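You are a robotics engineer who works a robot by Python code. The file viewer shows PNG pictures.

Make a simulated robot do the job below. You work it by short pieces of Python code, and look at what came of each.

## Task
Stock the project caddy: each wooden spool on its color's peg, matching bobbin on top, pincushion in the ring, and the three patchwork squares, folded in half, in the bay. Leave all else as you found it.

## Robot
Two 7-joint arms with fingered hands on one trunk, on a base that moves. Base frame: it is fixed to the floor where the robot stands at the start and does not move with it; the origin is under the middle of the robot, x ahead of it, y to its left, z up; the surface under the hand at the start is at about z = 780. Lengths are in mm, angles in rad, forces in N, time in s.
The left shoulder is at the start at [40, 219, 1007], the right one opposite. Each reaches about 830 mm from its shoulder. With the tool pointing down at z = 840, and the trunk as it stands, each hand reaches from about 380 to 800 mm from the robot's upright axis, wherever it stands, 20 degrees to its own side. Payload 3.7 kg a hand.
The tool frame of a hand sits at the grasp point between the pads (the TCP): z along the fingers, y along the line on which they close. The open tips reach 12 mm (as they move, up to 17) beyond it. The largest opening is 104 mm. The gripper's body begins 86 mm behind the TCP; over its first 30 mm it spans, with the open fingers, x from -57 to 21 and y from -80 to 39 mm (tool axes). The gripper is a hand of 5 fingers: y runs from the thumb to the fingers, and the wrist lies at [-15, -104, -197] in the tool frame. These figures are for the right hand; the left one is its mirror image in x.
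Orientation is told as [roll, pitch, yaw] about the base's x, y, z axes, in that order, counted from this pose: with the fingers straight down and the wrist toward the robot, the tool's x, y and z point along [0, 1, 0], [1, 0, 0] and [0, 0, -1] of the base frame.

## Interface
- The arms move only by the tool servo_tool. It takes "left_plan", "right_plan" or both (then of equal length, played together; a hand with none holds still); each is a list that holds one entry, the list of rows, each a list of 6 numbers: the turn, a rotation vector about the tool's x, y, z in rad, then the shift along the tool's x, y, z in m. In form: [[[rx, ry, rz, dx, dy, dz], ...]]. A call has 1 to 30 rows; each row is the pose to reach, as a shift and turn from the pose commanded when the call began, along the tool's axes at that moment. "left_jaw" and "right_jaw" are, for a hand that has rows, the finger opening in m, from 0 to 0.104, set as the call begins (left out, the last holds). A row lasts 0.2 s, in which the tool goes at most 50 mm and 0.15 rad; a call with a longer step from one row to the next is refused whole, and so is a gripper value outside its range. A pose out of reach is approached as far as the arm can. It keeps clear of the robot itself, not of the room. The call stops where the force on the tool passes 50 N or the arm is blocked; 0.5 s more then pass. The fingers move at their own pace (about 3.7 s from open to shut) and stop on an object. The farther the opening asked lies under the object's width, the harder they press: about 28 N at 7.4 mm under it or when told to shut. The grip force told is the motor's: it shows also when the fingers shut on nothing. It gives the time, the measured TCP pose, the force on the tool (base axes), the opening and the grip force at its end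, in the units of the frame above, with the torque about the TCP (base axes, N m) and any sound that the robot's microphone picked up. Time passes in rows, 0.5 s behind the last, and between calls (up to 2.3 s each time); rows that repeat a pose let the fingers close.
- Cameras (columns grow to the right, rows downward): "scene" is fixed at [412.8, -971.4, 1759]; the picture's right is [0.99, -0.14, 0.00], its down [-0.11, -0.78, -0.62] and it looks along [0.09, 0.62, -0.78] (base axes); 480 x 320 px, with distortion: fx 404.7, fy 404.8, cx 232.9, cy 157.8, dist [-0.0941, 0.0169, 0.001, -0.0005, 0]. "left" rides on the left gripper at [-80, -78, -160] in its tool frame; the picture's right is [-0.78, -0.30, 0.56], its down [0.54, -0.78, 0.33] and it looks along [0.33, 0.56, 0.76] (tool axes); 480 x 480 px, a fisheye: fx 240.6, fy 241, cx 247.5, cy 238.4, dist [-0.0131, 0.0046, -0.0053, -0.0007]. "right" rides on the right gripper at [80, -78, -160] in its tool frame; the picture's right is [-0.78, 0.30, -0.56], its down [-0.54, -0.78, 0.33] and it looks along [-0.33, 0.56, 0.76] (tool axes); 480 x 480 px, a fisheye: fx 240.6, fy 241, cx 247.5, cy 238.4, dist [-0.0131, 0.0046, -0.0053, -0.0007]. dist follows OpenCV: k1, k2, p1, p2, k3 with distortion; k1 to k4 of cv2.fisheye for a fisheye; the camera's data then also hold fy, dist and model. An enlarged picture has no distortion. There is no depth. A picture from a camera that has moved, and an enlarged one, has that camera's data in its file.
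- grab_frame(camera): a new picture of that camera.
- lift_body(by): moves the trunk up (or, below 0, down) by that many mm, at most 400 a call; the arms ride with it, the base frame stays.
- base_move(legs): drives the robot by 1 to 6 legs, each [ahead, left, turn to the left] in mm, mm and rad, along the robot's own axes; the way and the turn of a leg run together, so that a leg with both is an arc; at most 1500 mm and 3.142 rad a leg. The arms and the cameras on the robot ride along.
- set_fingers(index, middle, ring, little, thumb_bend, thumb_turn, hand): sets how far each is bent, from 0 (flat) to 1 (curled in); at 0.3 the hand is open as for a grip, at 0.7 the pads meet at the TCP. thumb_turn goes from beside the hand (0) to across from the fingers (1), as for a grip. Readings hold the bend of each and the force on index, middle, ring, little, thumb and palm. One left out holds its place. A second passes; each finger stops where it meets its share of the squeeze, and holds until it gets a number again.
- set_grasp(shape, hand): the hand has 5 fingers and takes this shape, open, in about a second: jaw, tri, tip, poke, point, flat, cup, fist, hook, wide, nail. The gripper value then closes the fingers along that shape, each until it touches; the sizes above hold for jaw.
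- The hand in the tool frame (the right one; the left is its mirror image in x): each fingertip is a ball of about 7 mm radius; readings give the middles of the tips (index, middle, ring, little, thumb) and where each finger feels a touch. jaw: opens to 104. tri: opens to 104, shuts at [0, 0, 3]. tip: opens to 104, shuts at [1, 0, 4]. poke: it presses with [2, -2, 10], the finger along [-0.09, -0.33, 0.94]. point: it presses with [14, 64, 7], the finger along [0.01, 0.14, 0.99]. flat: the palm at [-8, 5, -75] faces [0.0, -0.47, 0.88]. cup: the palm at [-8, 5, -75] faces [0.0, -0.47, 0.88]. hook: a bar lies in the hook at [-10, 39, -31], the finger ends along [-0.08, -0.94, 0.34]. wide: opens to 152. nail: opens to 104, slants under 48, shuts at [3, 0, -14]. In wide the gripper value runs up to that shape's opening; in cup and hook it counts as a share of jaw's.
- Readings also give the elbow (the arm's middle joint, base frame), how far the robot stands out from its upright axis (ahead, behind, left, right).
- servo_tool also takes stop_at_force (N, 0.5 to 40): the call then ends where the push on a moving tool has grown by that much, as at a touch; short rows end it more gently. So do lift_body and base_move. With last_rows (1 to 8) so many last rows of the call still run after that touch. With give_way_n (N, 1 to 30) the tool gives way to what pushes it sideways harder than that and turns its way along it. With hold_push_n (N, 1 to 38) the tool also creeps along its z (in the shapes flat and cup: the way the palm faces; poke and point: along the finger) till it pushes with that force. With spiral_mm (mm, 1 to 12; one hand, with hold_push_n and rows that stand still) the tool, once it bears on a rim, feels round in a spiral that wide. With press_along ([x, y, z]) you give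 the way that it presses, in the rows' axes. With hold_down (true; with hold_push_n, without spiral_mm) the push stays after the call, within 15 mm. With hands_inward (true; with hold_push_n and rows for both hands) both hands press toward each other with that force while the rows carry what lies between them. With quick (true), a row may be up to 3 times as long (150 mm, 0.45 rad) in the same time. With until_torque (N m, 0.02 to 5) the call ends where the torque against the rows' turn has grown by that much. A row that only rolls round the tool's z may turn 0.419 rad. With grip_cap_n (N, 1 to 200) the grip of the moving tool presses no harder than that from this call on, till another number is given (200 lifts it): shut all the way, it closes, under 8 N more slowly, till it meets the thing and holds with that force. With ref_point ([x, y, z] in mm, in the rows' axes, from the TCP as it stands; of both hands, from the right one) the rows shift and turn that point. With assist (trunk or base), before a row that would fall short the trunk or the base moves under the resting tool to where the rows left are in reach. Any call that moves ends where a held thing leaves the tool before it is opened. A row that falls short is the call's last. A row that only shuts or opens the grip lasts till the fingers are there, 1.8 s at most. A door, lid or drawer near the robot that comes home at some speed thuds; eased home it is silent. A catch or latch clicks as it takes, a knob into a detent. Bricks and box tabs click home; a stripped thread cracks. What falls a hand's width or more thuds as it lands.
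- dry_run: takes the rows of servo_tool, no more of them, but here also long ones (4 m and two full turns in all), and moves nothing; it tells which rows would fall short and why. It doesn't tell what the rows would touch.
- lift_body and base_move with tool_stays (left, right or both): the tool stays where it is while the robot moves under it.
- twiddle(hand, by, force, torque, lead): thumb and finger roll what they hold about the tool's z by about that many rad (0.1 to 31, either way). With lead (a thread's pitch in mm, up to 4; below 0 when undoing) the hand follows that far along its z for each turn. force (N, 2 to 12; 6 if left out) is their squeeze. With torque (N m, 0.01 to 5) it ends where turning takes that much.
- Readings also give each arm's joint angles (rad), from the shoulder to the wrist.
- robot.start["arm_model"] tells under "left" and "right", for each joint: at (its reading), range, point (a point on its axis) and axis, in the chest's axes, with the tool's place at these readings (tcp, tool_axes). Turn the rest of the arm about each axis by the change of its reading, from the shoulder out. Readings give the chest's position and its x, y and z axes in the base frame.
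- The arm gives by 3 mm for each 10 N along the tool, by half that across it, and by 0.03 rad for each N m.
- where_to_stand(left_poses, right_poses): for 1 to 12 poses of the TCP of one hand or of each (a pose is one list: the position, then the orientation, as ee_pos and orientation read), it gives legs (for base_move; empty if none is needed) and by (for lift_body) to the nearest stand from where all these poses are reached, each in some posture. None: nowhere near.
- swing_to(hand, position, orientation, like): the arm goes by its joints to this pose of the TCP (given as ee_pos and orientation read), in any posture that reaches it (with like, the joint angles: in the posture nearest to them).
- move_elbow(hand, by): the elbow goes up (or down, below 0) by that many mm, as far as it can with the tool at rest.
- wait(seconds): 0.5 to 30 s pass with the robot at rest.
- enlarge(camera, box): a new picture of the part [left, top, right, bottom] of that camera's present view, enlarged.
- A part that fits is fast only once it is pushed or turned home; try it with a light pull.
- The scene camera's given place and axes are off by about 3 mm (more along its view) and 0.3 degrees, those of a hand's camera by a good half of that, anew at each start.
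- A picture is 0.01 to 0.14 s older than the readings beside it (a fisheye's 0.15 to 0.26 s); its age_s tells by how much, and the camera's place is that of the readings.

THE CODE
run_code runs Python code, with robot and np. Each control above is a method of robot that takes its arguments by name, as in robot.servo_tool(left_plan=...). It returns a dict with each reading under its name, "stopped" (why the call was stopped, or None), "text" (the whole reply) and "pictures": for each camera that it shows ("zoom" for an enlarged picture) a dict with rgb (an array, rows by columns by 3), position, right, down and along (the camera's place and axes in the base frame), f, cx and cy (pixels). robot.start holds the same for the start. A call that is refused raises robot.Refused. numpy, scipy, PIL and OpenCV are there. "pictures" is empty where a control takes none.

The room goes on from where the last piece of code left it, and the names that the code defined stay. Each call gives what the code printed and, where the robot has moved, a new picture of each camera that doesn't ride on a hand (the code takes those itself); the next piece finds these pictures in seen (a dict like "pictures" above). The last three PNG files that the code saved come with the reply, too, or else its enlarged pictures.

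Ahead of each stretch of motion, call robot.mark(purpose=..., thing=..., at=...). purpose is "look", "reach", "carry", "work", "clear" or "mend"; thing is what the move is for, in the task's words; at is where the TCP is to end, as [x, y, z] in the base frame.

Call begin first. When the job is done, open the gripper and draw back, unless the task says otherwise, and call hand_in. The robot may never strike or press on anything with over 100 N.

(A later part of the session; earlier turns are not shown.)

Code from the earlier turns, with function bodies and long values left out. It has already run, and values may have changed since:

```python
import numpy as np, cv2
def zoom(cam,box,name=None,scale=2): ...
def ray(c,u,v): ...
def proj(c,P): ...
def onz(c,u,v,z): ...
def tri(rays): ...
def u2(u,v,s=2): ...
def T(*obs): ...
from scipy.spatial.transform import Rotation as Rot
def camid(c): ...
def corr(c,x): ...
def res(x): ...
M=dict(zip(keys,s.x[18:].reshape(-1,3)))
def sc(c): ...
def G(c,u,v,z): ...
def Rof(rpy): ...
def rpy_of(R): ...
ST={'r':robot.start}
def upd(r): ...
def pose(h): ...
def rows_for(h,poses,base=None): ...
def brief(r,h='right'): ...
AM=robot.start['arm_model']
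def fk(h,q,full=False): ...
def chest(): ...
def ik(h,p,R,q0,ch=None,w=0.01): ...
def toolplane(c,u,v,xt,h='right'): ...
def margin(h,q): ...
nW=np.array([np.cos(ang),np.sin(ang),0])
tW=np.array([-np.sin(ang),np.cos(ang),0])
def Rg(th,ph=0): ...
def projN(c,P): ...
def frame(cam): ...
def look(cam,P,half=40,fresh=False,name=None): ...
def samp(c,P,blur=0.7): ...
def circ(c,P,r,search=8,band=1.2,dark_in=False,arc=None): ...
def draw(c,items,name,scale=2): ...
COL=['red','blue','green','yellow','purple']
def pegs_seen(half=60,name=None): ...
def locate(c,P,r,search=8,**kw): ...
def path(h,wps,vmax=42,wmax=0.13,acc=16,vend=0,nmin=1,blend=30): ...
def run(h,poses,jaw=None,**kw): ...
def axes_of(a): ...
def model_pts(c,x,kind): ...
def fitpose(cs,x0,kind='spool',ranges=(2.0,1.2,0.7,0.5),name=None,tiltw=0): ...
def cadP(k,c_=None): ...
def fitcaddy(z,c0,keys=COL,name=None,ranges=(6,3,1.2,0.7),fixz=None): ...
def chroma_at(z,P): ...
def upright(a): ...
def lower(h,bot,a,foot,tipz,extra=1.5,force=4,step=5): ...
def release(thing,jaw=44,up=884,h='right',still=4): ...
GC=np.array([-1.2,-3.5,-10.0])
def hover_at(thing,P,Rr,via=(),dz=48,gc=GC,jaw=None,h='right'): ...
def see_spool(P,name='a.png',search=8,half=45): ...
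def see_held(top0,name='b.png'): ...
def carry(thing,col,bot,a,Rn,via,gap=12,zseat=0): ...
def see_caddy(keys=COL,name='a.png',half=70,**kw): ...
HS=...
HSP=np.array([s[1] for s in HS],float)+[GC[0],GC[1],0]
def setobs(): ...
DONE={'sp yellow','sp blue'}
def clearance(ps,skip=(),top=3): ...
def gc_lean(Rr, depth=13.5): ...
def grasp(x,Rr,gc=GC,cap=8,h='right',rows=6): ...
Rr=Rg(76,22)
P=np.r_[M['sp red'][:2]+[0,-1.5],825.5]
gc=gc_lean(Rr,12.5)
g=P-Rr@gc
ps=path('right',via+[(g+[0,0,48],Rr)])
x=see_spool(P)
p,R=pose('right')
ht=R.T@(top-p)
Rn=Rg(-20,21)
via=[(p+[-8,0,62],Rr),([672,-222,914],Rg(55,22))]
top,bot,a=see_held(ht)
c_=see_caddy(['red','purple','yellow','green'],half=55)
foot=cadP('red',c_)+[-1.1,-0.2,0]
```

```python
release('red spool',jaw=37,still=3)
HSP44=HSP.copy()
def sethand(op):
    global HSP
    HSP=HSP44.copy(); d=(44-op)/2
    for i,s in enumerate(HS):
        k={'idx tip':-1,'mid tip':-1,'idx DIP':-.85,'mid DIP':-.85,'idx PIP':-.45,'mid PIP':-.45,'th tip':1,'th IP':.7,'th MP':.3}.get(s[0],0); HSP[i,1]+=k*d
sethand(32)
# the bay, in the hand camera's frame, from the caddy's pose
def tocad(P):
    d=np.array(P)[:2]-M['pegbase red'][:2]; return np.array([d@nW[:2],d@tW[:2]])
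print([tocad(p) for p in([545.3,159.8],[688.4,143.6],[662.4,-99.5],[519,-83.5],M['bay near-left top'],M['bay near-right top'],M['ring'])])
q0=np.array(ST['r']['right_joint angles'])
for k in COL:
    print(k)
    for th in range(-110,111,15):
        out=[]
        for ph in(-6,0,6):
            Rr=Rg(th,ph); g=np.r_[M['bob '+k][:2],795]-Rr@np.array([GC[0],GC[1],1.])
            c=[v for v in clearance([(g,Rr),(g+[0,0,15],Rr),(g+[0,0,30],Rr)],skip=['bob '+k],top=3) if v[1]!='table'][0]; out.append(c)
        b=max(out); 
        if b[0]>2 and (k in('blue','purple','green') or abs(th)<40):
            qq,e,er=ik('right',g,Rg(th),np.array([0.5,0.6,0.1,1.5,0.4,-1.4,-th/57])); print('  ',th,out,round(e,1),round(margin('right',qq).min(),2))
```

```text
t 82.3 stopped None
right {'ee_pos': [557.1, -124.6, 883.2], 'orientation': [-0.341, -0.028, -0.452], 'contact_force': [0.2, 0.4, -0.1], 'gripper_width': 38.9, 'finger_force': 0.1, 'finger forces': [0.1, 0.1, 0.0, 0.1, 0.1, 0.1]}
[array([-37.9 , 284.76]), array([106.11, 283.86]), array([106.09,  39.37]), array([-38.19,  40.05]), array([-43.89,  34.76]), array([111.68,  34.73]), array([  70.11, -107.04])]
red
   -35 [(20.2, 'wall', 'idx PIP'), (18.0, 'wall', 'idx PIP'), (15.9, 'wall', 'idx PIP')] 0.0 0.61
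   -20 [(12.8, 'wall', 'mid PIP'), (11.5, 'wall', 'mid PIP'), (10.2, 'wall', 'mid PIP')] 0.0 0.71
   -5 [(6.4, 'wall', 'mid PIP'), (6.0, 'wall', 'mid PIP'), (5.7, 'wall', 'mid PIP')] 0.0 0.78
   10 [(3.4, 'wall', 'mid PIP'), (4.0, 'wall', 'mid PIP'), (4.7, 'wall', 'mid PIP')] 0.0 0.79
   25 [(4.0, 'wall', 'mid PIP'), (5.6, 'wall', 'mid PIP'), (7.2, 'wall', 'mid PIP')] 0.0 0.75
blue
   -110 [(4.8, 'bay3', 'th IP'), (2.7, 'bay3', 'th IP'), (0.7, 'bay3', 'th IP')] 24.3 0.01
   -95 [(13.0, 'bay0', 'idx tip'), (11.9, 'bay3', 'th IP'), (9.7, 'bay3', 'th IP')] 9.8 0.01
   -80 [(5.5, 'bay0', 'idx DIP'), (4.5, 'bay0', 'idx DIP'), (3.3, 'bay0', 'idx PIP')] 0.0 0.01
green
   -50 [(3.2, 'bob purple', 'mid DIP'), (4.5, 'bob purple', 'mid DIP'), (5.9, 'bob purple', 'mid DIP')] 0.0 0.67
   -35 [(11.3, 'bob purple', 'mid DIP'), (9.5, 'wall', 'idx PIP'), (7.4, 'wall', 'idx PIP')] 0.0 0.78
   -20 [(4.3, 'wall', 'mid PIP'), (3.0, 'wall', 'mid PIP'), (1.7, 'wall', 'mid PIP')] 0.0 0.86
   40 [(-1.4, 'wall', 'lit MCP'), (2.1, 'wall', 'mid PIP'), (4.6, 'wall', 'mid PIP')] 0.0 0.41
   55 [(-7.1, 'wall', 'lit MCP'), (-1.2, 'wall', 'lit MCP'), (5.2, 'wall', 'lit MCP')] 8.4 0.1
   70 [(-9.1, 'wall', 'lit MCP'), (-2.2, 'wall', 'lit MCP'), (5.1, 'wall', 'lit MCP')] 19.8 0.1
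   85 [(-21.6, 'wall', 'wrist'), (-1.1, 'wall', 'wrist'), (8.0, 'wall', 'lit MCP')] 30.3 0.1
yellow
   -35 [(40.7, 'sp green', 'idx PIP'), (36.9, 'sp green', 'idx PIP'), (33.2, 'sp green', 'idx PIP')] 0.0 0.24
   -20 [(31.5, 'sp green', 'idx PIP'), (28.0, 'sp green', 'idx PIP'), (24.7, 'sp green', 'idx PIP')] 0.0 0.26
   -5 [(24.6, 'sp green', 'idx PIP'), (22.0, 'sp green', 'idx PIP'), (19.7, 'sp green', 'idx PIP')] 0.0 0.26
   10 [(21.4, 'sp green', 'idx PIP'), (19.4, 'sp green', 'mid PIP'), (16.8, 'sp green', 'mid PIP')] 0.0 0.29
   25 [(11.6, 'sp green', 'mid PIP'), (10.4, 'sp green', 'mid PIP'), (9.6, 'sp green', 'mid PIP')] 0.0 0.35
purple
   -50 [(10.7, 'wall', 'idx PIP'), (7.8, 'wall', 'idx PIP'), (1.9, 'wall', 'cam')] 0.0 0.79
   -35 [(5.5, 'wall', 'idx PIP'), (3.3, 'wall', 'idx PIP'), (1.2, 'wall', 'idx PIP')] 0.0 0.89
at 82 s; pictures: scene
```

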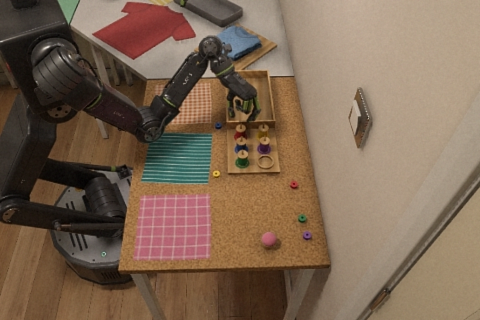

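```python
rng=np.random.default_rng(0)
def sols(h,p,R,ch=None,n=25):
    rg=np.array(AM[h]['range']); out=[]; c=ch if ch is not None else chest()
    for i in range(n):
        q0=rg[:,0]+(0.15+0.7*rng.random(7))*(rg[:,1]-rg[:,0]); q,e,er=ik(h,p,R,q0,c,w=0.002)
        if e<0.5 and er<0.01: out.append((round(float(margin(h,q).min()),2),q,np.round(c[1]@fk(h,q,True)[2][3]+c[0])))
    return sorted(out,key=lambda t:-t[0])
print(ST['r']['right_joint angles'])
for th,ph in((-82,0),(-90,0),(-82,5)):
    Rr=Rg(th,ph); g=np.r_[M['bob blue'][:2],795]-Rr@np.array([GC[0],GC[1],1.])
    print(th,ph,clearance([(g,Rr),(g+[0,0,15],Rr),(g+[0,0,30],Rr)],skip=['bob blue'],top=3))
    print(' near',ik('right',g,Rr,np.array(ST['r']['right_joint angles'])))
    for s_ in sols('right',g,Rr,n=14)[:4]: print('   ',s_)
    print(robot.dry_run(right_plan=[rows_for('right',path('right',[(g+[0,0,90],Rr),(g,Rr)]))])['text'])
for th,ph in((95,15),(100,20),(105,15),(95,22)):
    Rr=Rg(th,ph); g=np.r_[M['bob blue'][:2],795]-Rr@np.array([GC[0],GC[1],1.])
    print(th,ph,clearance([(g,Rr),(g+[0,0,15],Rr),(g+[0,0,30],Rr)],skip=['bob blue'],top=4),ik('right',g,Rr,np.array([0.2,0.8,0.1,1.9,0.8,-1.2,-1.2])))
```

```text
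[0.51, -0.023, -0.066, 1.81, -0.754, -1.939, 0.34]
-82 0 [(0.5, 'table', 'idx tip'), (5.7, 'bay0', 'idx DIP'), (5.7, 'bay3', 'idx DIP')]
 near (array([ 0.42, -0.39,  0.12,  1.61, -1.15, -2.  ,  1.46]), np.float64(0.19812838193066393), np.float64(0.0010200017550213625))
    (0.33, array([ 1.56,  0.48, -2.1 ,  1.61, -1.67,  1.68, -0.1 ]), array([ 431., -213., 1144.]))
    (0.01, array([ 0.42, -0.39,  0.12,  1.61,  1.99,  2.  , -1.68]), array([203., -32., 895.]))
    (0.01, array([ 1.22,  0.56, -1.61,  1.61,  1.15, -2.  ,  2.96]), array([ 412., -244., 1060.]))
    (0.01, array([ 0.42, -0.39,  0.12,  1.61,  1.99,  2.  , -1.68]), array([203., -32., 895.]))
right hand would fall short: row 6, 7, 8, 9, 10, 11, 12, 13 (row 6: the arm would meet the robot's body; short by 12.0 mm and 0.157 rad; another posture of the arm reaches the last pose; with assist the robot looks for a place from which the rows are in reach)
right fingertips at the last pose, as now bent (base frame): [[499.0, -93.0, 792.0], [481.0, -94.0, 792.0], [464.0, -61.0, 852.0], [452.0, -61.0, 858.0], [488.0, -40.0, 793.0]]
-90 0 [(0.5, 'table', 'idx tip'), (10.3, 'bay0', 'idx DIP'), (10.3, 'bay3', 'idx DIP')]
 near (array([ 0.44, -0.39,  0.16,  1.57, -1.15, -2.  ,  1.57]), np.float64(9.86611317637265), np.float64(0.047321802405683365))
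    (0.16, array([ 1.4 ,  0.53, -1.85,  1.55, -1.75,  1.85, -0.04]), array([ 425., -229., 1101.]))
    (0.01, array([ 1.23,  0.55, -1.61,  1.55, -1.91,  2.  , -0.08]), array([ 414., -239., 1062.]))
right hand would fall short: row 6, 7, 8, 9, 10, 11, 12, 13, 14 (row 6: the arm would meet the robot's body; short by 9.0 mm and 0.14 rad; another posture of the arm reaches the last pose; with assist the robot looks for a place from which the rows are in reach)
right fingertips at the last pose, as now bent (base frame): [[495.0, -94.0, 792.0], [477.0, -92.0, 792.0], [465.0, -58.0, 852.0], [453.0, -56.0, 858.0], [492.0, -41.0, 793.0]]
-82 5 [(-0.3, 'table', 'idx tip'), (4.9, 'bay0', 'idx PIP'), (4.9, 'bay3', 'idx PIP')]
 near (array([ 0.46, -0.39,  0.17,  1.55, -1.16, -2.  ,  1.4 ]), np.float64(6.686608516792485), np.float64(0.030577267676299032))
    (0.34, array([ 1.64,  0.42, -2.23,  1.54, -1.51,  1.59, -0.2 ]), array([ 432., -196., 1164.]))
    (0.25, array([ 1.5 ,  0.5 , -2.  ,  1.54, -1.67,  1.75, -0.21]), array([ 429., -218., 1126.]))
    (0.01, array([ 1.24,  0.55, -1.61,  1.54,  1.21, -2.  ,  2.88]), array([ 414., -239., 1063.]))
    (0.01, array([ 1.24,  0.55, -1.61,  1.54,  1.21, -2.  ,  2.88]), array([ 414., -239., 1063.]))
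right hand would fall short: row 5, 6, 7, 8, 9, 10, 11, 12, 13 (row 5: the arm would meet the robot's body; short by 4.0 mm and 0.052 rad; another posture of the arm reaches the last pose; with assist the robot looks for a place from which the rows are in reach)
right fingertips at the last pose, as now bent (base frame): [[499.0, -93.0, 791.0], [481.0, -94.0, 793.0], [469.0, -61.0, 854.0], [458.0, -61.0, 861.0], [488.0, -40.0, 793.0]]
95 15 [(-1.8, 'table', 'idx tip'), (4.3, 'bay3', 'lit PIP'), (15.9, 'bay0', 'lit DIP'), (49.4, 'sp red', 'lit DIP')] (array([ 0.14,  0.55, -0.11,  1.96,  0.97, -1.38, -0.94]), np.float64(0.0013359935399498205), np.float64(9.85956282666437e-06))
100 20 [(-2.5, 'table', 'idx tip'), (7.5, 'bay3', 'lit PIP'), (14.8, 'bay0', 'th tip'), (48.6, 'sp red', 'th IP')] (array([ 0.1 ,  0.57, -0.11,  1.98,  0.99, -1.32, -1.05]), np.float64(0.0008700259068367671), np.float64(5.128040325500006e-06))
105 15 [(-1.8, 'table', 'idx tip'), (4.7, 'bay3', 'lit PIP'), (13.1, 'bay0', 'th tip'), (44.1, 'sp red', 'th IP')] (array([ 0.18,  0.58, -0.13,  1.89,  1.1 , -1.42, -1.11]), np.float64(0.0007646514865420968), np.float64(1.0902731364657373e-05))
95 22 [(-2.8, 'table', 'idx tip'), (8.3, 'bay3', 'lit PIP'), (16.6, 'bay0', 'th tip'), (52.4, 'sp red', 'th IP')] (array([ 0.06,  0.54, -0.1 ,  2.03,  0.88, -1.28, -0.98]), np.float64(0.001414447765822429), np.float64(8.764241801804778e-06))
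at 82 s; pictures: scene
```

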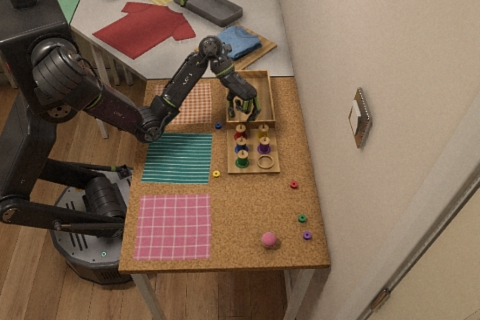

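```python
D0=set(DONE)
for k in('red','purple','green','yellow','blue'):
    out=[]
    for th in(-40,-30,-20,-10,0,10,20,30,40):
        Rr=Rg(th,0 if k!='blue' else 16); g=cadP(k)+[0,0,41.5+11.3]-Rr@np.array([GC[0],GC[1],1.])
        out.append((th,)+clearance([(g,Rr),(g+[0,0,10],Rr)],skip=['peg '+k,'sp '+k],top=1)[0])
    print(k,out); DONE.add('bob '+k); setobs()
DONE=set(D0); setobs()
zb_=look('right',np.r_[M['bob blue'][:2],790],24,fresh=True,name='a.png')
print(circ(zb_,np.r_[M['bob blue'][:2],795],10.6,search=4),circ(zb_,np.r_[M['bob blue'][:2],795],3.2,search=4,dark_in=True))
Zs=look('scene',[600,-190,820],55,fresh=True,name='c.png')
```

```text
red [(-40, 11.6, 'sp blue', 'mid tip'), (-30, 15.5, 'sp blue', 'mid tip'), (-20, 19.3, 'peg blue', 'lit PIP'), (-10, 20.4, 'sp yellow', 'mid DIP'), (0, 17.5, 'sp yellow', 'mid DIP'), (10, 16.2, 'sp yellow', 'mid DIP'), (20, 15.0, 'bay0', 'idx tip'), (30, 12.6, 'bay0', 'idx tip'), (40, 10.9, 'bay0', 'idx tip')]
purple [(-40, 20.0, 'sp yellow', 'th tip'), (-30, 23.6, 'sp yellow', 'th tip'), (-20, 25.7, 'peg blue', 'th IP'), (-10, 22.8, 'peg blue', 'th IP'), (0, 21.8, 'peg blue', 'th IP'), (10, 22.9, 'peg blue', 'th IP'), (20, 18.5, 'sp yellow', 'idx tip'), (30, 14.2, 'sp yellow', 'idx tip'), (40, 10.4, 'sp yellow', 'idx tip')]
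green [(-40, 20.0, 'sp blue', 'th tip'), (-30, 23.6, 'sp blue', 'th tip'), (-20, 27.3, 'sp blue', 'th tip'), (-10, 31.0, 'sp blue', 'th tip'), (0, 27.5, 'sp blue', 'idx tip'), (10, 22.9, 'sp blue', 'idx tip'), (20, 18.5, 'sp blue', 'idx tip'), (30, 14.2, 'sp blue', 'idx tip'), (40, 10.4, 'sp blue', 'idx tip')]
yellow [(-40, 11.6, 'sp purple', 'mid tip'), (-30, 15.5, 'sp purple', 'mid tip'), (-20, 19.3, 'peg purple', 'lit PIP'), (-10, 20.2, 'bob red', 'th IP'), (0, 19.4, 'bob red', 'th IP'), (10, 18.0, 'bay0', 'idx tip'), (20, 15.0, 'bay0', 'idx tip'), (30, 12.6, 'bay0', 'idx tip'), (40, 10.9, 'bay0', 'idx tip')]
blue [(-40, 12.0, 'sp green', 'mid tip'), (-30, 15.6, 'sp green', 'mid tip'), (-20, 15.6, 'bob purple', 'idx DIP'), (-10, 17.1, 'bob purple', 'mid DIP'), (0, 14.1, 'bob purple', 'mid DIP'), (10, 13.3, 'bob purple', 'mid DIP'), (20, 14.7, 'bob purple', 'mid DIP'), (30, 12.5, 'bob red', 'idx DIP'), (40, 7.1, 'bob red', 'idx DIP')]
(array([490.61, -64.08, 795.  ]), np.float64(10.449462749690005), 0.0337399053331664) (array([490.58, -64.1 , 795.  ]), np.float64(3.213321455815861), 0.0324418490287639)
at 82 s; pictures: a.png, c.png
```

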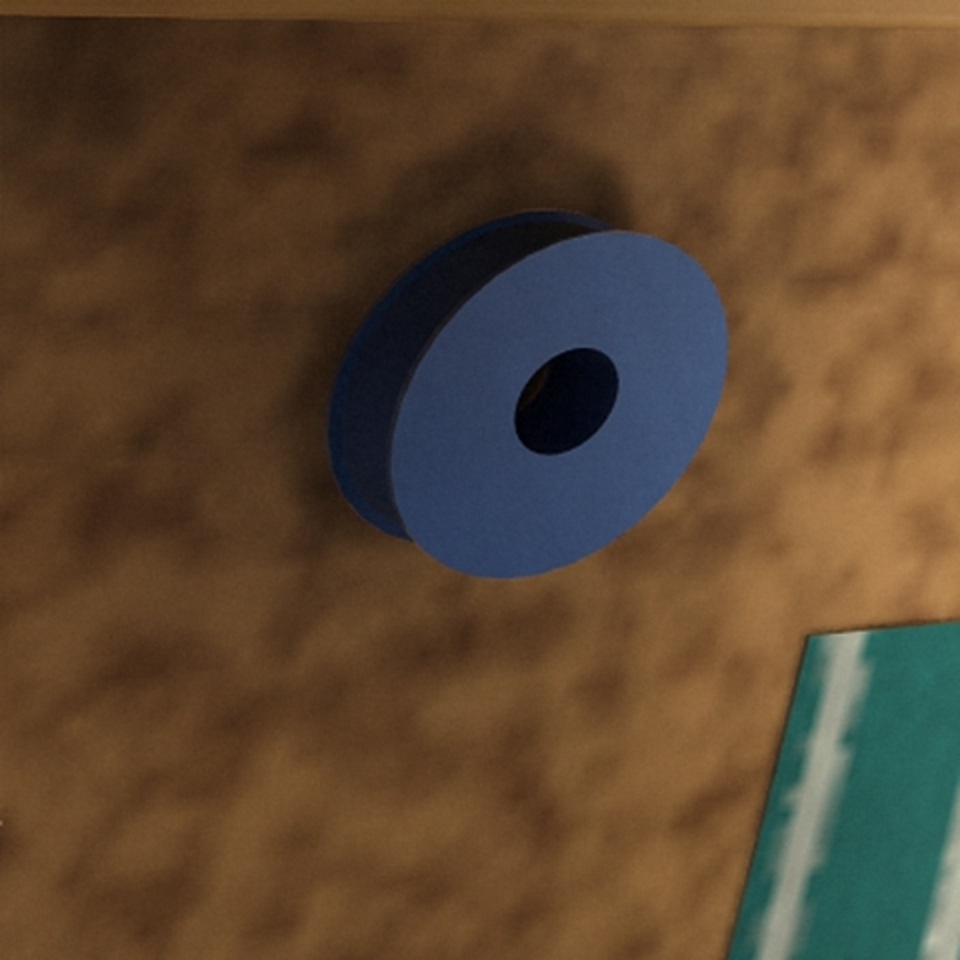

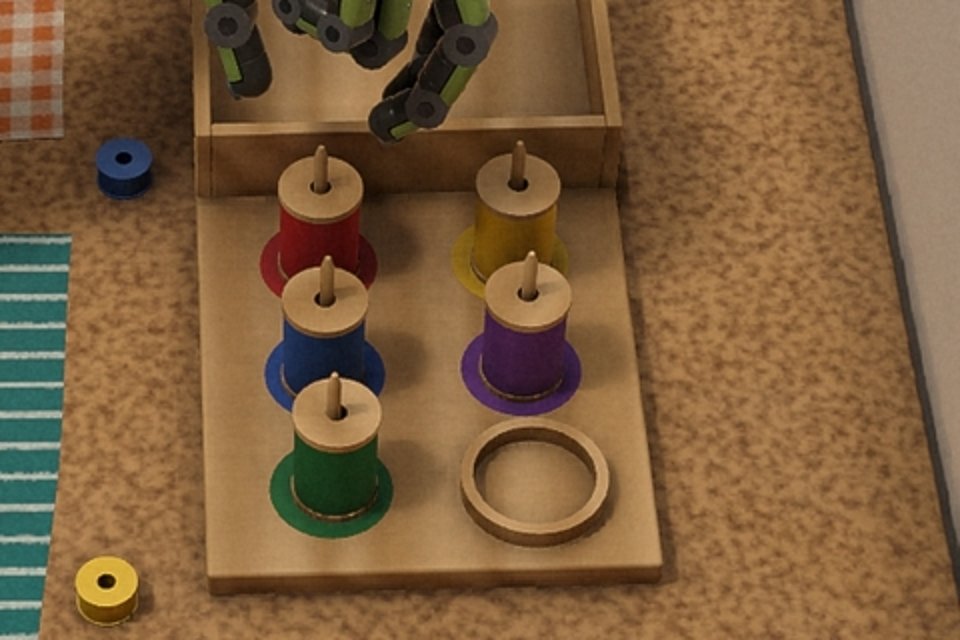

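```python
Pb,e=locate(zb_,np.array([490.6,-64.1,795]),10.5,search=2); print(Pb)
v=zb_['position']-Pb; a0=np.arctan2(v[1],v[0]); hs=np.arange(-2,16,0.25); A,H=np.meshgrid(a0+np.linspace(-0.7,0.7,30),hs)
I=samp(zb_,Pb+np.stack([10.5*np.cos(A),10.5*np.sin(A),-H],-1),0.3).mean(1); print([(float(h_),i.round().astype(int).tolist()) for h_,i in zip(hs,I) if h_>8 and h_<14])
BR,BH,BT=10.5,3.23,11.5
GB=np.array([-1.5,-3.0,0.0])
def Rb_(th,ph=0): return Rg(th,ph)@Rot.from_euler('x',np.radians(PITCH)).as_matrix()
PITCH=-1.5
Rr=Rb_(-22); print('thumb, index, middle heights',[round((Rr@np.array(t))[2],2) for t in([0,-17,2.7],[9,15,4.3],[-8,15,4.0])])
P=np.r_[M['bob red'][:2]+[0.5,-1],795.]
via=[([622,-235,892],Rg(-21,8))]
print(clearance(path('right',via+[(P-Rr@GB+[0,0,45],Rr)])))
r=hover_at('red bobbin',P,Rr,via=via,gc=GB,dz=45,jaw=33)
def see_bob(P,name='a.png',search=6,half=26,tiltw=300):
    z=look('right',np.array(P)-[0,0,4],half,fresh=True); Q=circ(z,P,BH,search=search,dark_in=True)[0]
    x,e=fitpose([z],np.r_[Q,0,0],kind='bob',name=name,ranges=(1.2,0.7,0.5,0.4),tiltw=tiltw); print('bobbin top',x[:3],'tilt',np.degrees(x[3:]),'fit',round(e,2)); return x
x=see_bob(P); x_=see_bob(P,tiltw=0,name='b.png'); print(r['right_fingertips'])
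```

```text
[490.38 -64.48 794.04]
[(8.25, [14, 17, 27]), (8.5, [13, 17, 27]), (8.75, [13, 17, 28]), (9.0, [12, 18, 30]), (9.25, [12, 18, 32]), (9.5, [11, 19, 35]), (9.75, [11, 20, 36]), (10.0, [11, 20, 36]), (10.25, [11, 19, 35]), (10.5, [12, 19, 34]), (10.75, [16, 20, 32]), (11.0, [22, 23, 31]), (11.25, [28, 25, 29]), (11.5, [32, 25, 26]), (11.75, [36, 27, 24]), (12.0, [40, 29, 22]), (12.25, [42, 30, 20]), (12.5, [44, 30, 19]), (12.75, [44, 30, 18]), (13.0, [45, 30, 18]), (13.25, [45, 31, 19]), (13.5, [46, 31, 19]), (13.75, [47, 31, 19])]
thumb, index, middle heights [np.float64(-3.14), np.float64(-3.91), np.float64(-3.61)]
[(13.1, 'wall', 'mid PIP'), (19.4, 'peg red', 'th tip'), (22.5, 'peg purple', 'idx tip')]
t 84.3 stopped None
right {'ee_pos': [684.0, -329.5, 838.8], 'orientation': [0.003, -0.021, -0.494], 'contact_force': [0.1, 0.0, -0.3], 'gripper_width': 35.0, 'finger_force': 0.0, 'finger forces': [0.0, 0.0, 0.0, 0.0, 0.1, 0.0]}
[317.0, -234.0, 915.9]
bobbin top [ 681.85 -328.09  794.53] tilt [-0.68  0.03] fit 0.24
bobbin top [ 681.85 -328.07  794.55] tilt [-0.7   0.21] fit 0.23
[[9.1, 23.1, 4.6], [-9.2, 24.4, 3.2], [-25.2, -6.4, -56.9], [-37.2, -7.1, -62.6], [0.2, -24.3, 2.6]]
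at 84 s; pictures: scene, a.png, b.png
```

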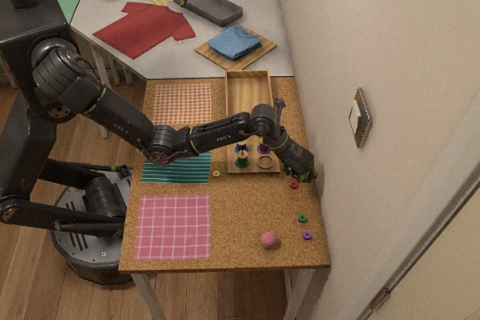

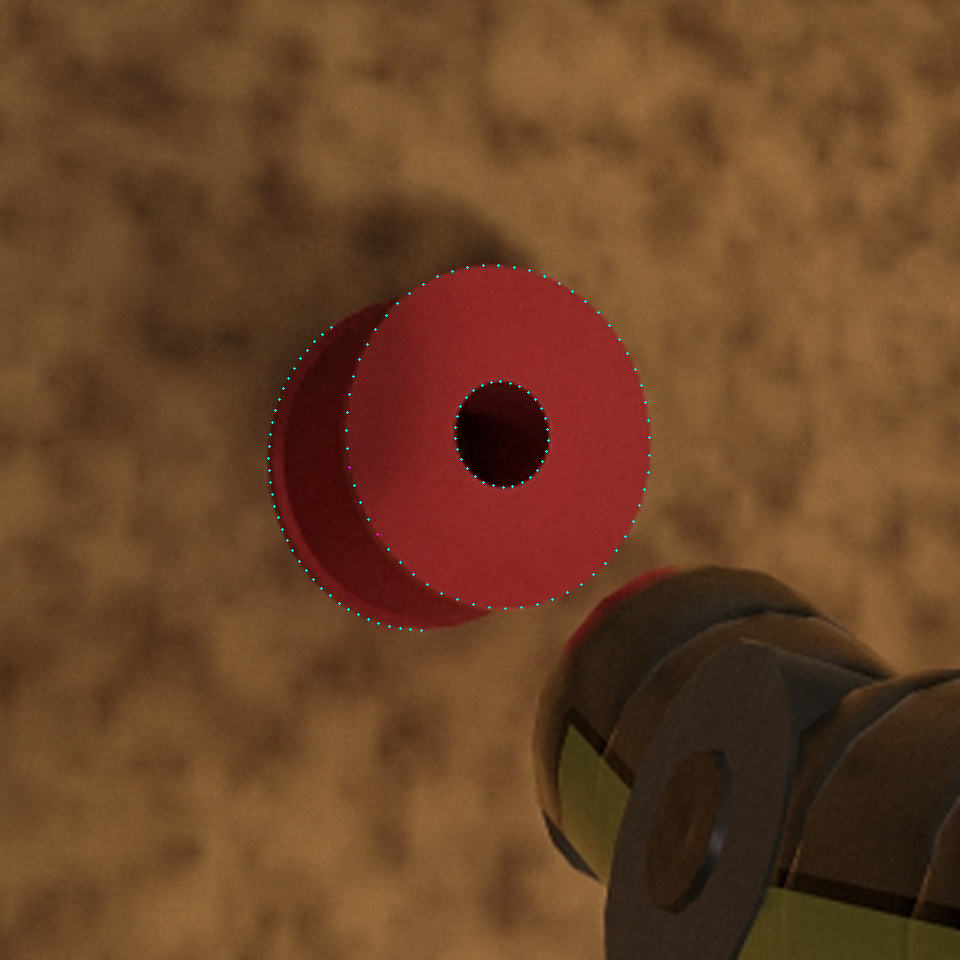

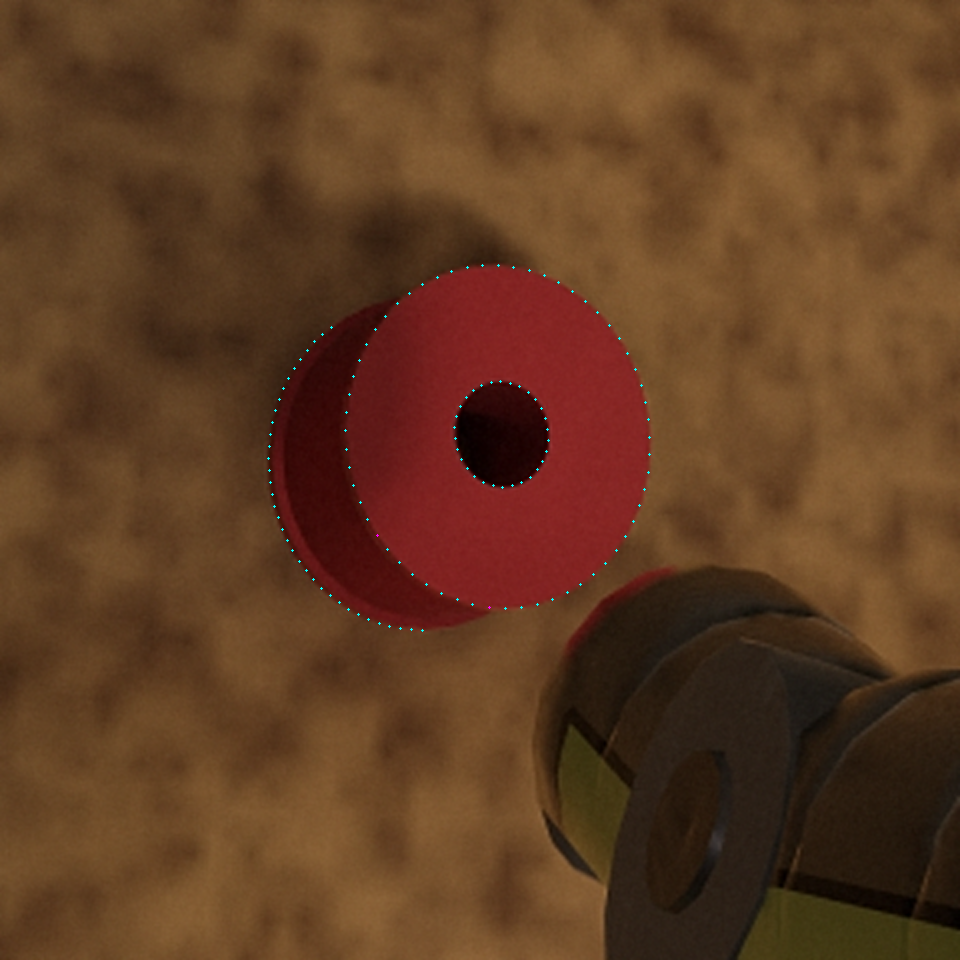

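```python
BT=11.25
g=x[:3]-Rr@GB
ps=[(g+[0,0,d],Rr) for d in (40,35,30,25,20,15,10,6,3.5,2,1,0,-1,-2,-3,-4)]
r=run('right',ps,stop_at_force=2.0); print(r['right_fingertips'])
p,R=pose('right'); print('TCP above top',p[2]-x[2])
x2=see_bob(x[:3],half=34,search=3); print(R.T@(x2[:3]-p))
```

```text
t 87.6 stopped stopped in row 14 (right hand): the force on the tool changed by as much as was asked; the commanded pose now lies on the row's line, as far along as the tool got
right {'ee_pos': [685.1, -328.1, 796.5], 'orientation': [0.003, -0.021, -0.494], 'contact_force': [0.1, 0.6, 1.1], 'gripper_width': 32.2, 'finger_force': 0.0, 'finger forces': [0.0, 0.0, 0.1, 0.0, 1.1, 0.0]}
   > right_touch: [-, -, -, -, [4.4, -28.4, 13.0]]
[[9.1, 23.1, 4.6], [-9.2, 24.4, 3.2], [-25.2, -6.4, -56.9], [-37.2, -7.1, -62.6], [0.2, -24.3, 2.6]]
TCP above top 1.9658849490601824
bobbin top [ 680.58 -328.19  795.72] tilt [-0.06 -0.64] fit 0.34
[-2.22 -3.96  0.69]
at 88 s; pictures: scene, a.png
```

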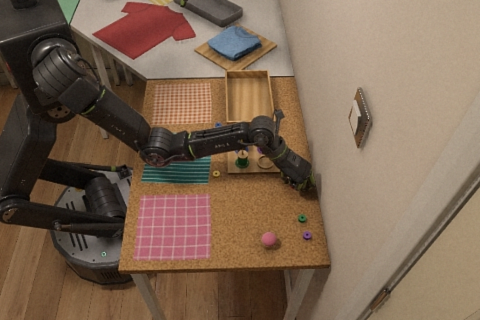

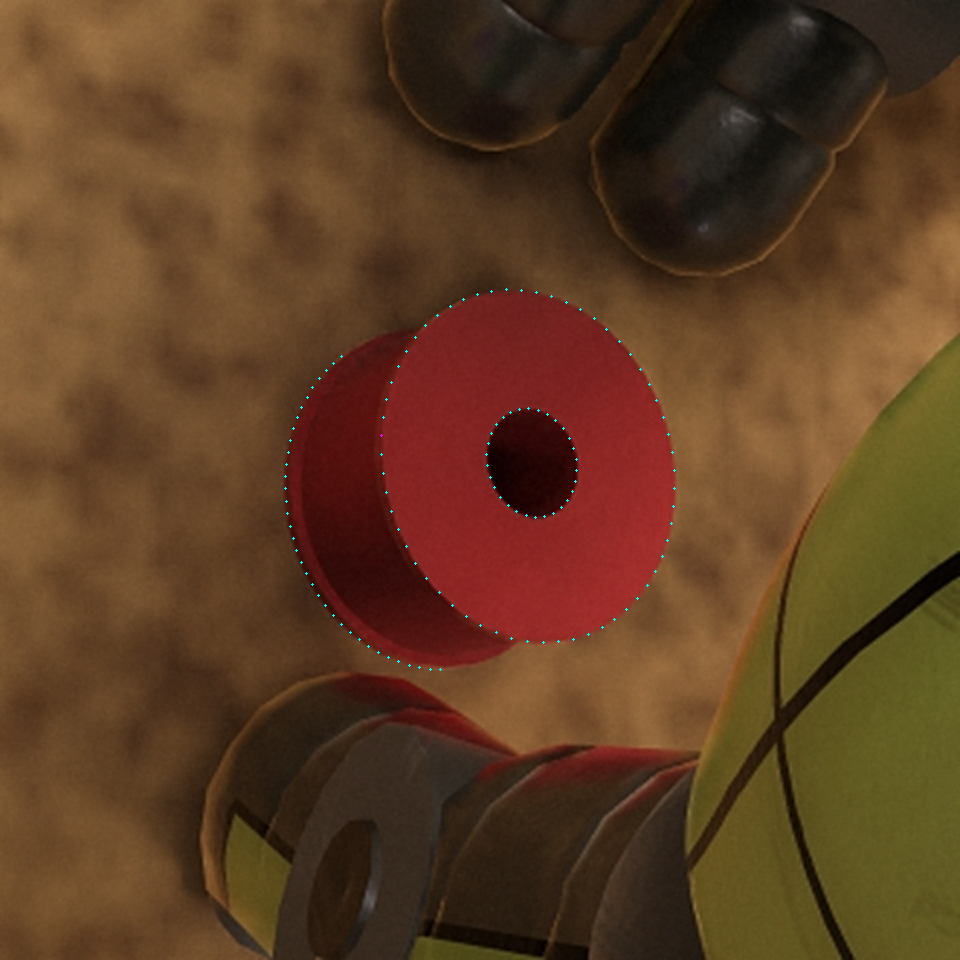

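```python
p,R=pose('right')
r=run('right',[(p,R)]*7,jaw=0,grip_cap_n=5); print(r['right_fingertips'])
x3=see_bob(x2[:3],half=34,search=4,tiltw=0); p,R=pose('right'); print(R.T@(x3[:3]-p))
```

```text
t 90.1 stopped None
right {'ee_pos': [684.7, -328.4, 796.3], 'orientation': [-0.004, -0.028, -0.492], 'contact_force': [-1.4, 0.8, 2.5], 'gripper_width': 11.2, 'finger_force': 5.2, 'finger forces': [1.0, 3.2, 0.1, 0.1, 6.6, 0.0]}
   > right_touch: [[4.0, 6.1, 3.9], [-6.1, 9.1, 4.3], -, -, [-0.1, -13.5, 6.9]]
[[8.8, 9.4, 4.5], [-9.1, 14.0, 3.5], [-25.2, -6.3, -64.6], [-36.2, -5.5, -68.9], [0.1, -15.6, 3.0]]
bobbin top [ 680.26 -329.76  796.17] tilt [-0.28 -1.88] fit 0.33
[-3.3  -3.27  0.06]
at 90 s; pictures: scene, a.png
```

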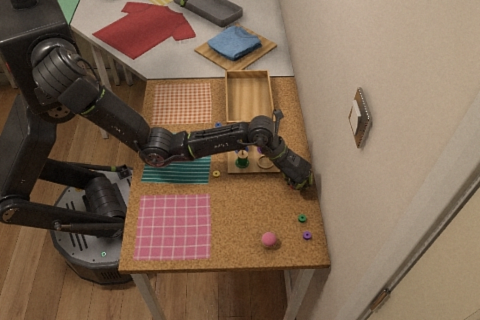

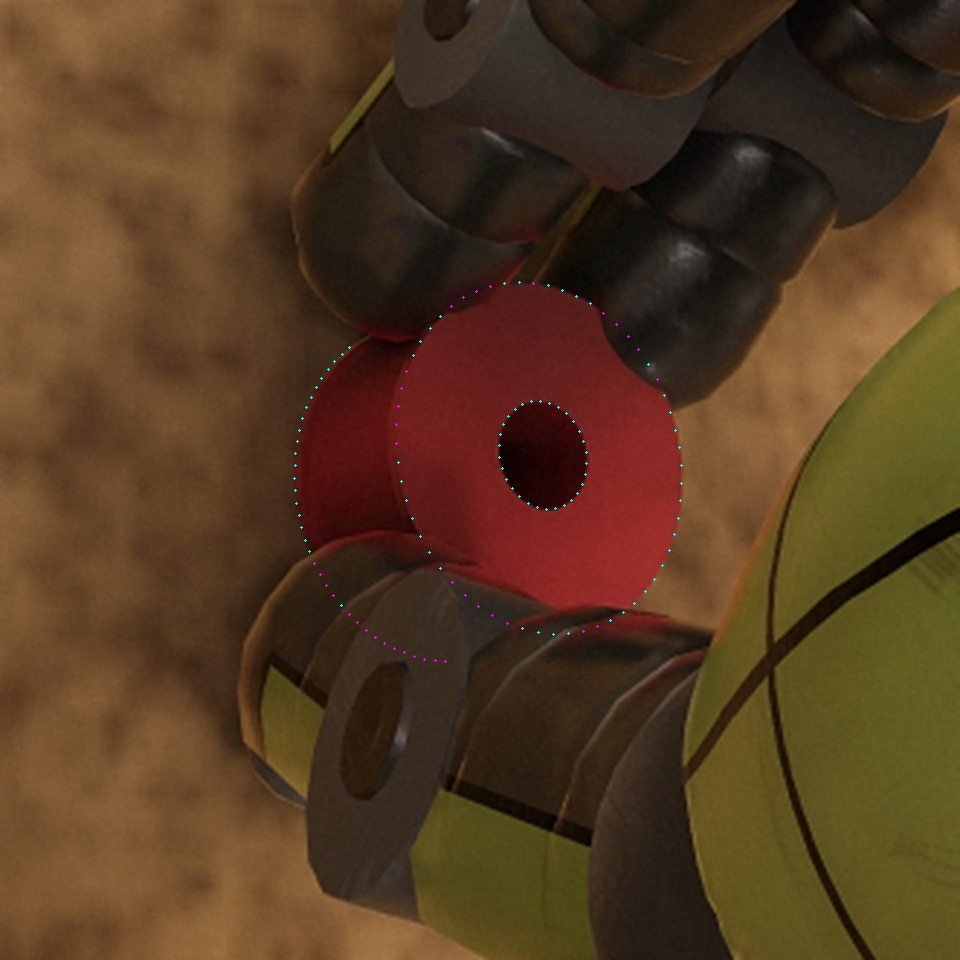

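```python
def bob_axis(x): a=axes_of(np.r_[x[3:],1])[2]; return x[:3]-BT*a,a
bot=x3[:3]-[0,0,BT]; a=np.array([0,0,1.]); ht=R.T@(x3[:3]-p)
Rn=Rb_(-5)
carry('red bobbin','red',bot,a,Rn,[(p+[-3,0,55],Rr),([645,-265,893],Rb_(-17))],gap=10,zseat=41.5)
p,R=pose('right'); x4=see_bob(p+R@ht,half=34,search=4,tiltw=0,name='b.png'); print(R.T@(x4[:3]-p)); bot,a=bob_axis(x4)
c_=see_caddy(['red','blue','green','yellow','purple'],half=60)
print('tip - bottom',cadP('red',c_)+[0,0,62]-bot)
Zs=look('scene',cadP('red')+[0,0,65],24,fresh=True,name='c.png')
```

```text
t 92.5 stopped None
right {'ee_pos': [556.5, -126.0, 876.7], 'orientation': [0.0, -0.03, -0.192], 'contact_force': [0.1, 0.4, -0.1], 'gripper_width': 10.6, 'finger_force': 5.4, 'finger forces': [1.1, 4.2, 0.1, 0.0, 5.1, 0.0]}
   > right_touch: [[4.7, 5.7, 3.6], [-6.6, 9.3, 4.5], -, -, [-2.0, -9.4, 3.2]]
[252.9, -220.1, 871.8]
bobbin top [ 552.59 -128.69  876.98] tilt [-0.12 -3.37] fit 0.35
[-3.38 -3.32 -0.38]
caddy [ 553.35 -127.93  793.71] -6.18 0.09 {'red': 53, 'blue': 24, 'green': 22, 'yellow': 46, 'purple': 7}
tip - bottom [  0.74   0.09 -10.04]
at 93 s; pictures: scene, b.png, a.png, c.png
```

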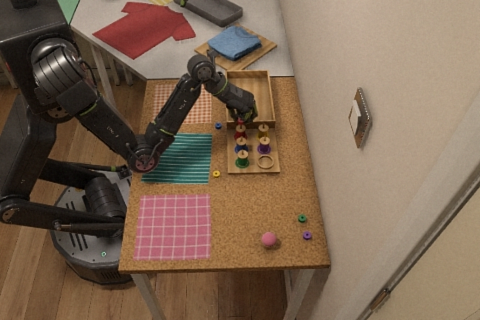

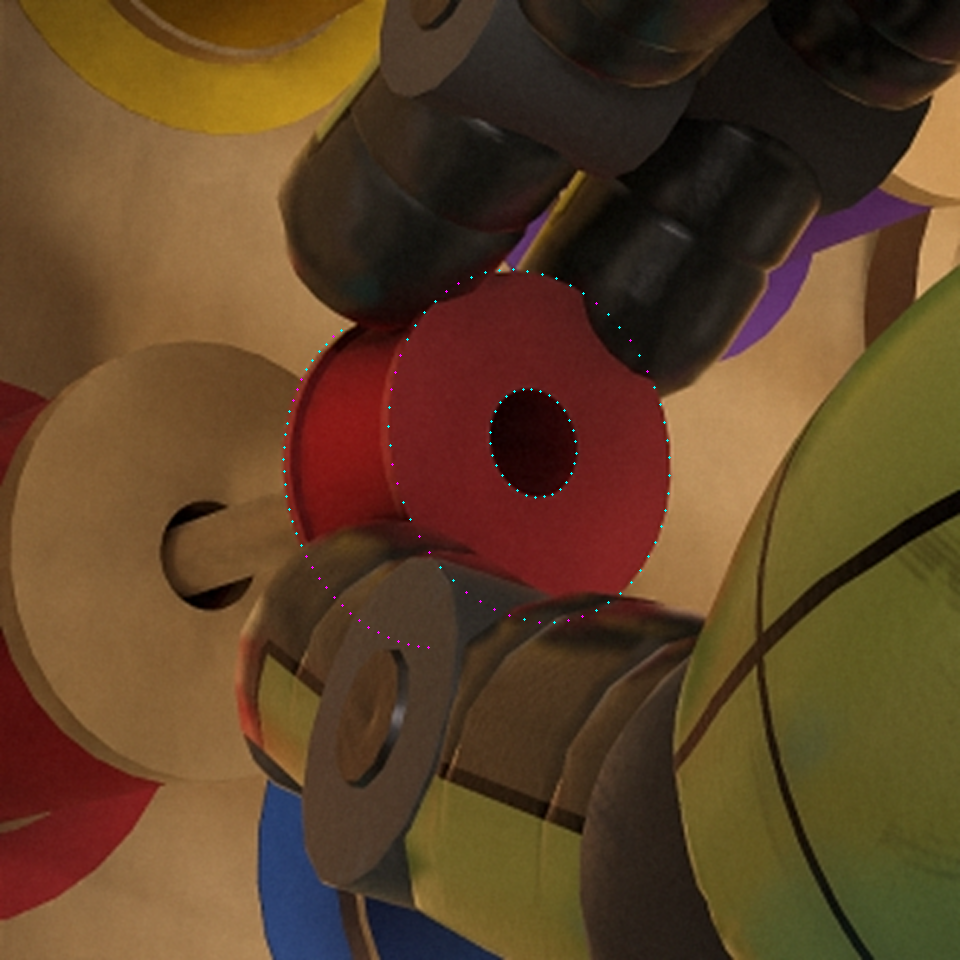

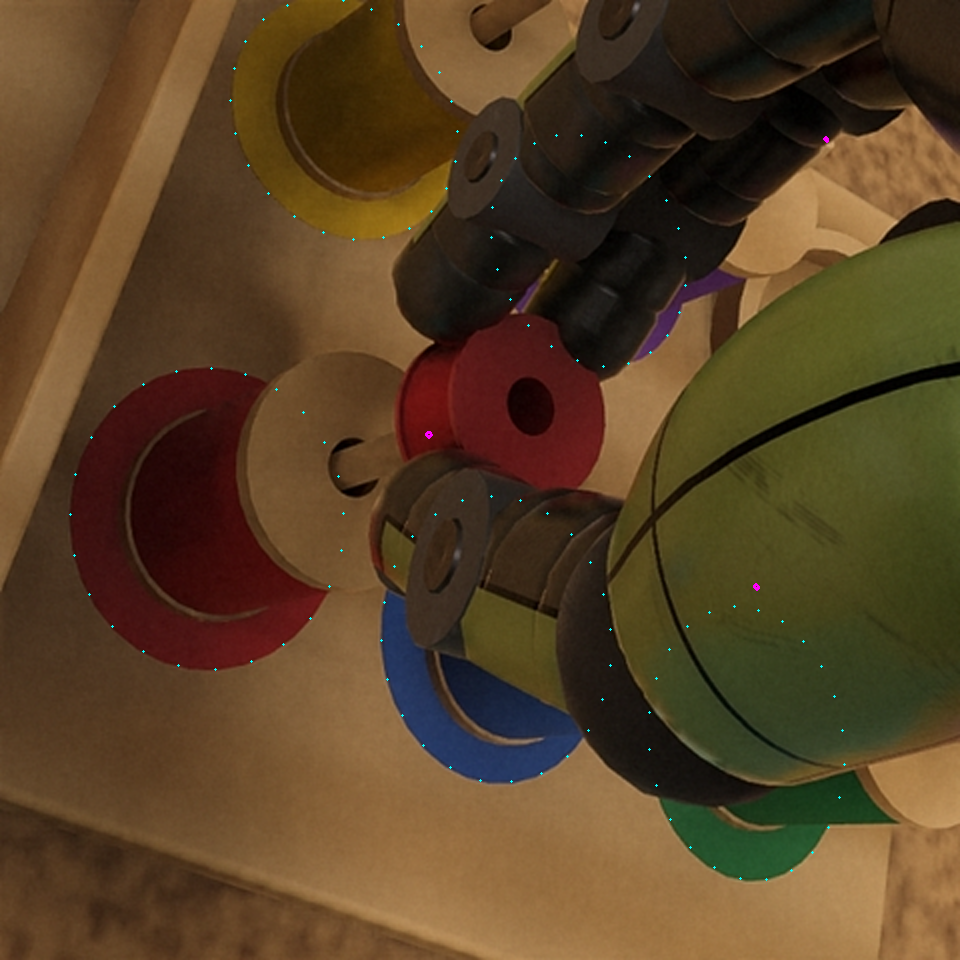

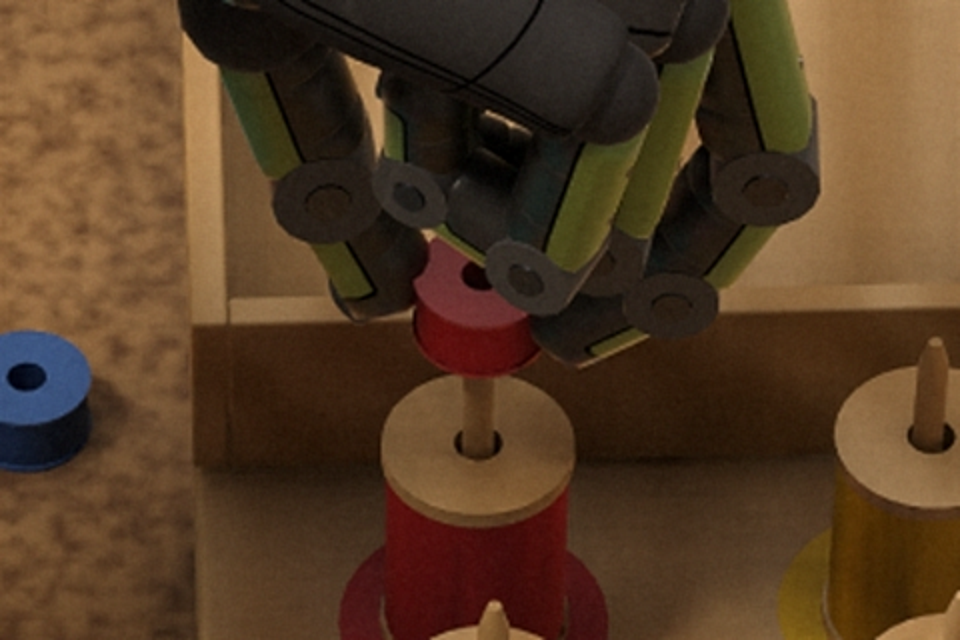

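```python
def half_tilt(a,k=0.6): v=np.array([a[0]*k,a[1]*k,a[2]]); return v/np.linalg.norm(v)
seat=cadP('red',c_)+[-0.7,0,41.5]
r=lower('right',bot,half_tilt(a),seat,c_[2]+62,extra=0,force=2.5,step=3.5)
Zs=look('scene',seat+[0,0,10],24,fresh=True,name='c.png')
z=look('right',seat+[0,0,8],40,fresh=True,name='a.png')
```

```text
t 95.2 stopped stopped in row 10 (right hand): the force on the tool changed by as much as was asked; the commanded pose now lies on the row's line, as far along as the tool got
right {'ee_pos': [557.0, -125.4, 849.2], 'orientation': [-0.031, -0.028, -0.19], 'contact_force': [0.0, 1.4, 0.9], 'gripper_width': 10.4, 'finger_force': 4.8, 'finger forces': [1.4, 4.3, 0.0, 0.0, 5.5, 0.0]}
   > right_touch: [[4.7, 5.8, 3.9], [-6.9, 9.3, 4.4], -, -, [-1.6, -9.9, 3.3]]
bottom above foot [0.38 0.18 3.13]
at 95 s; pictures: scene, c.png, a.png
```

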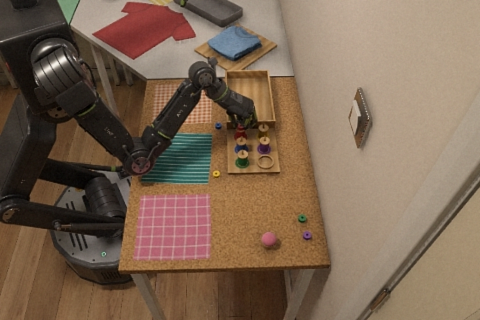

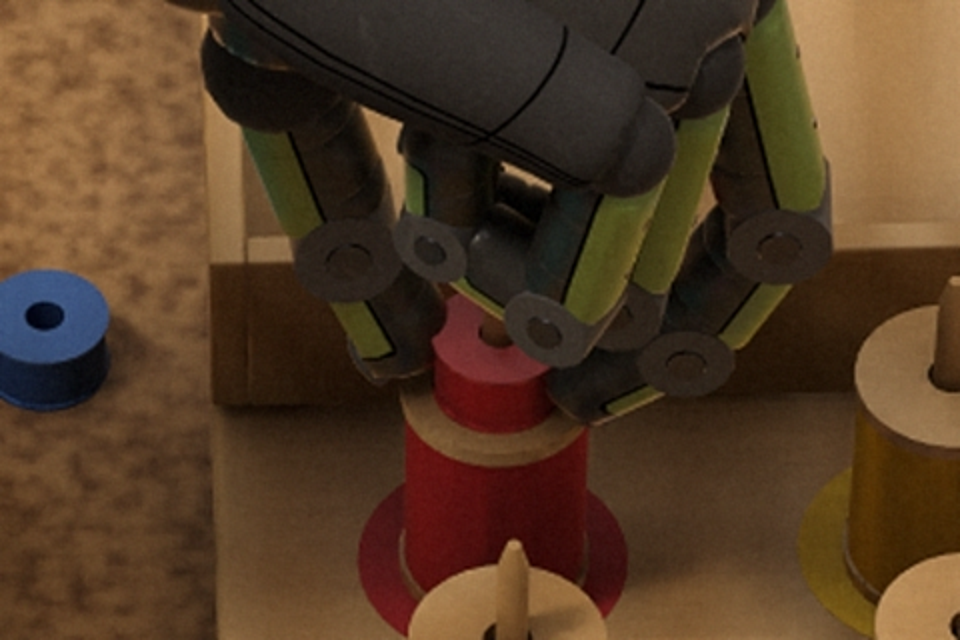

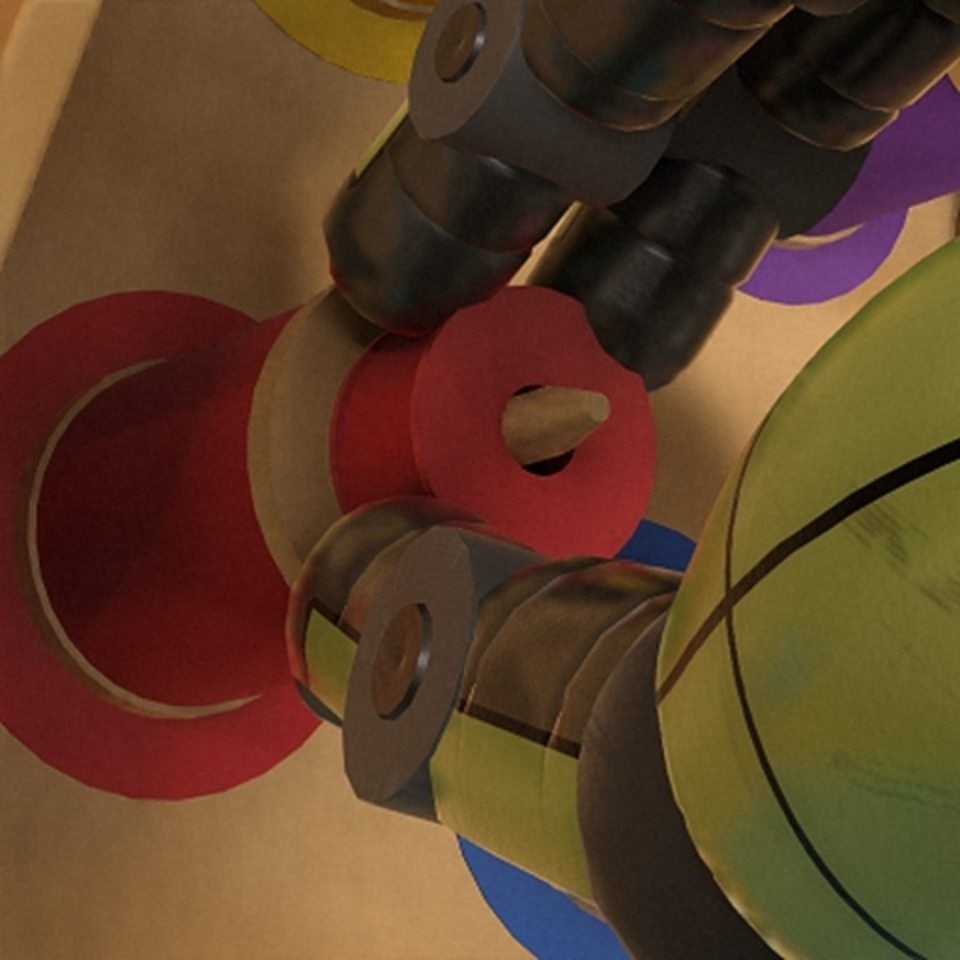

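```python
release('red bobbin',jaw=33,still=4); DONE.add('bob red'); setobs()
GB=np.array([-1.5,-3.2,2.2])
Rr=Rb_(-48,-2); P=np.r_[M['bob purple'][:2]+[1,0],794.6]
via=[([600,-270,892],Rb_(-25)),([655,-430,868],Rb_(-45,-2))]
print(clearance(path('right',via+[(P-Rr@GB+[0,0,42],Rr)])),clearance([(P-Rr@GB,Rr)],skip=['bob purple']))
r=hover_at('purple bobbin',P,Rr,via=via,gc=GB,dz=42)
x=see_bob(P); print(clearance([(x[:3]-Rr@GB,Rr)],skip=['bob purple']))
Zs=look('scene',cadP('red')+[30,-30,45],36,fresh=True,name='c.png')
Zk=look('scene',P+[0,0,70],55,name='b.png')
```

```text
t 97.9 stopped None
right {'ee_pos': [556.9, -125.9, 883.8], 'orientation': [-0.031, -0.028, -0.19], 'contact_force': [0.1, 0.5, -0.1], 'gripper_width': 30.5, 'finger_force': 0.0, 'finger forces': [0.0, 0.0, 0.0, 0.0, 0.1, 0.1]}
[(7.7, 'wall', 'idx PIP'), (22.2, 'peg red', 'th tip'), (23.5, 'peg blue', 'th tip')] [(1.7, 'table', 'mid tip'), (7.7, 'wall', 'idx PIP'), (17.5, 'bob green', 'th IP')]
t 100.7 stopped None
right {'ee_pos': [681.7, -496.2, 840.2], 'orientation': [0.035, -0.028, -0.94], 'contact_force': [-0.1, 0.6, -0.2], 'gripper_width': 30.5, 'finger_force': 0.0, 'finger forces': [0.1, 0.1, 0.1, 0.1, 0.0, 0.1]}
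[328.9, -323.2, 962.9]
bobbin top [ 679.64 -493.71  795.5 ] tilt [-0.37  0.1 ] fit 0.26
[(2.6, 'table', 'mid tip'), (6.3, 'wall', 'idx PIP'), (16.5, 'bob green', 'th tip')]
at 101 s; pictures: scene, a.png, c.png, b.png
```

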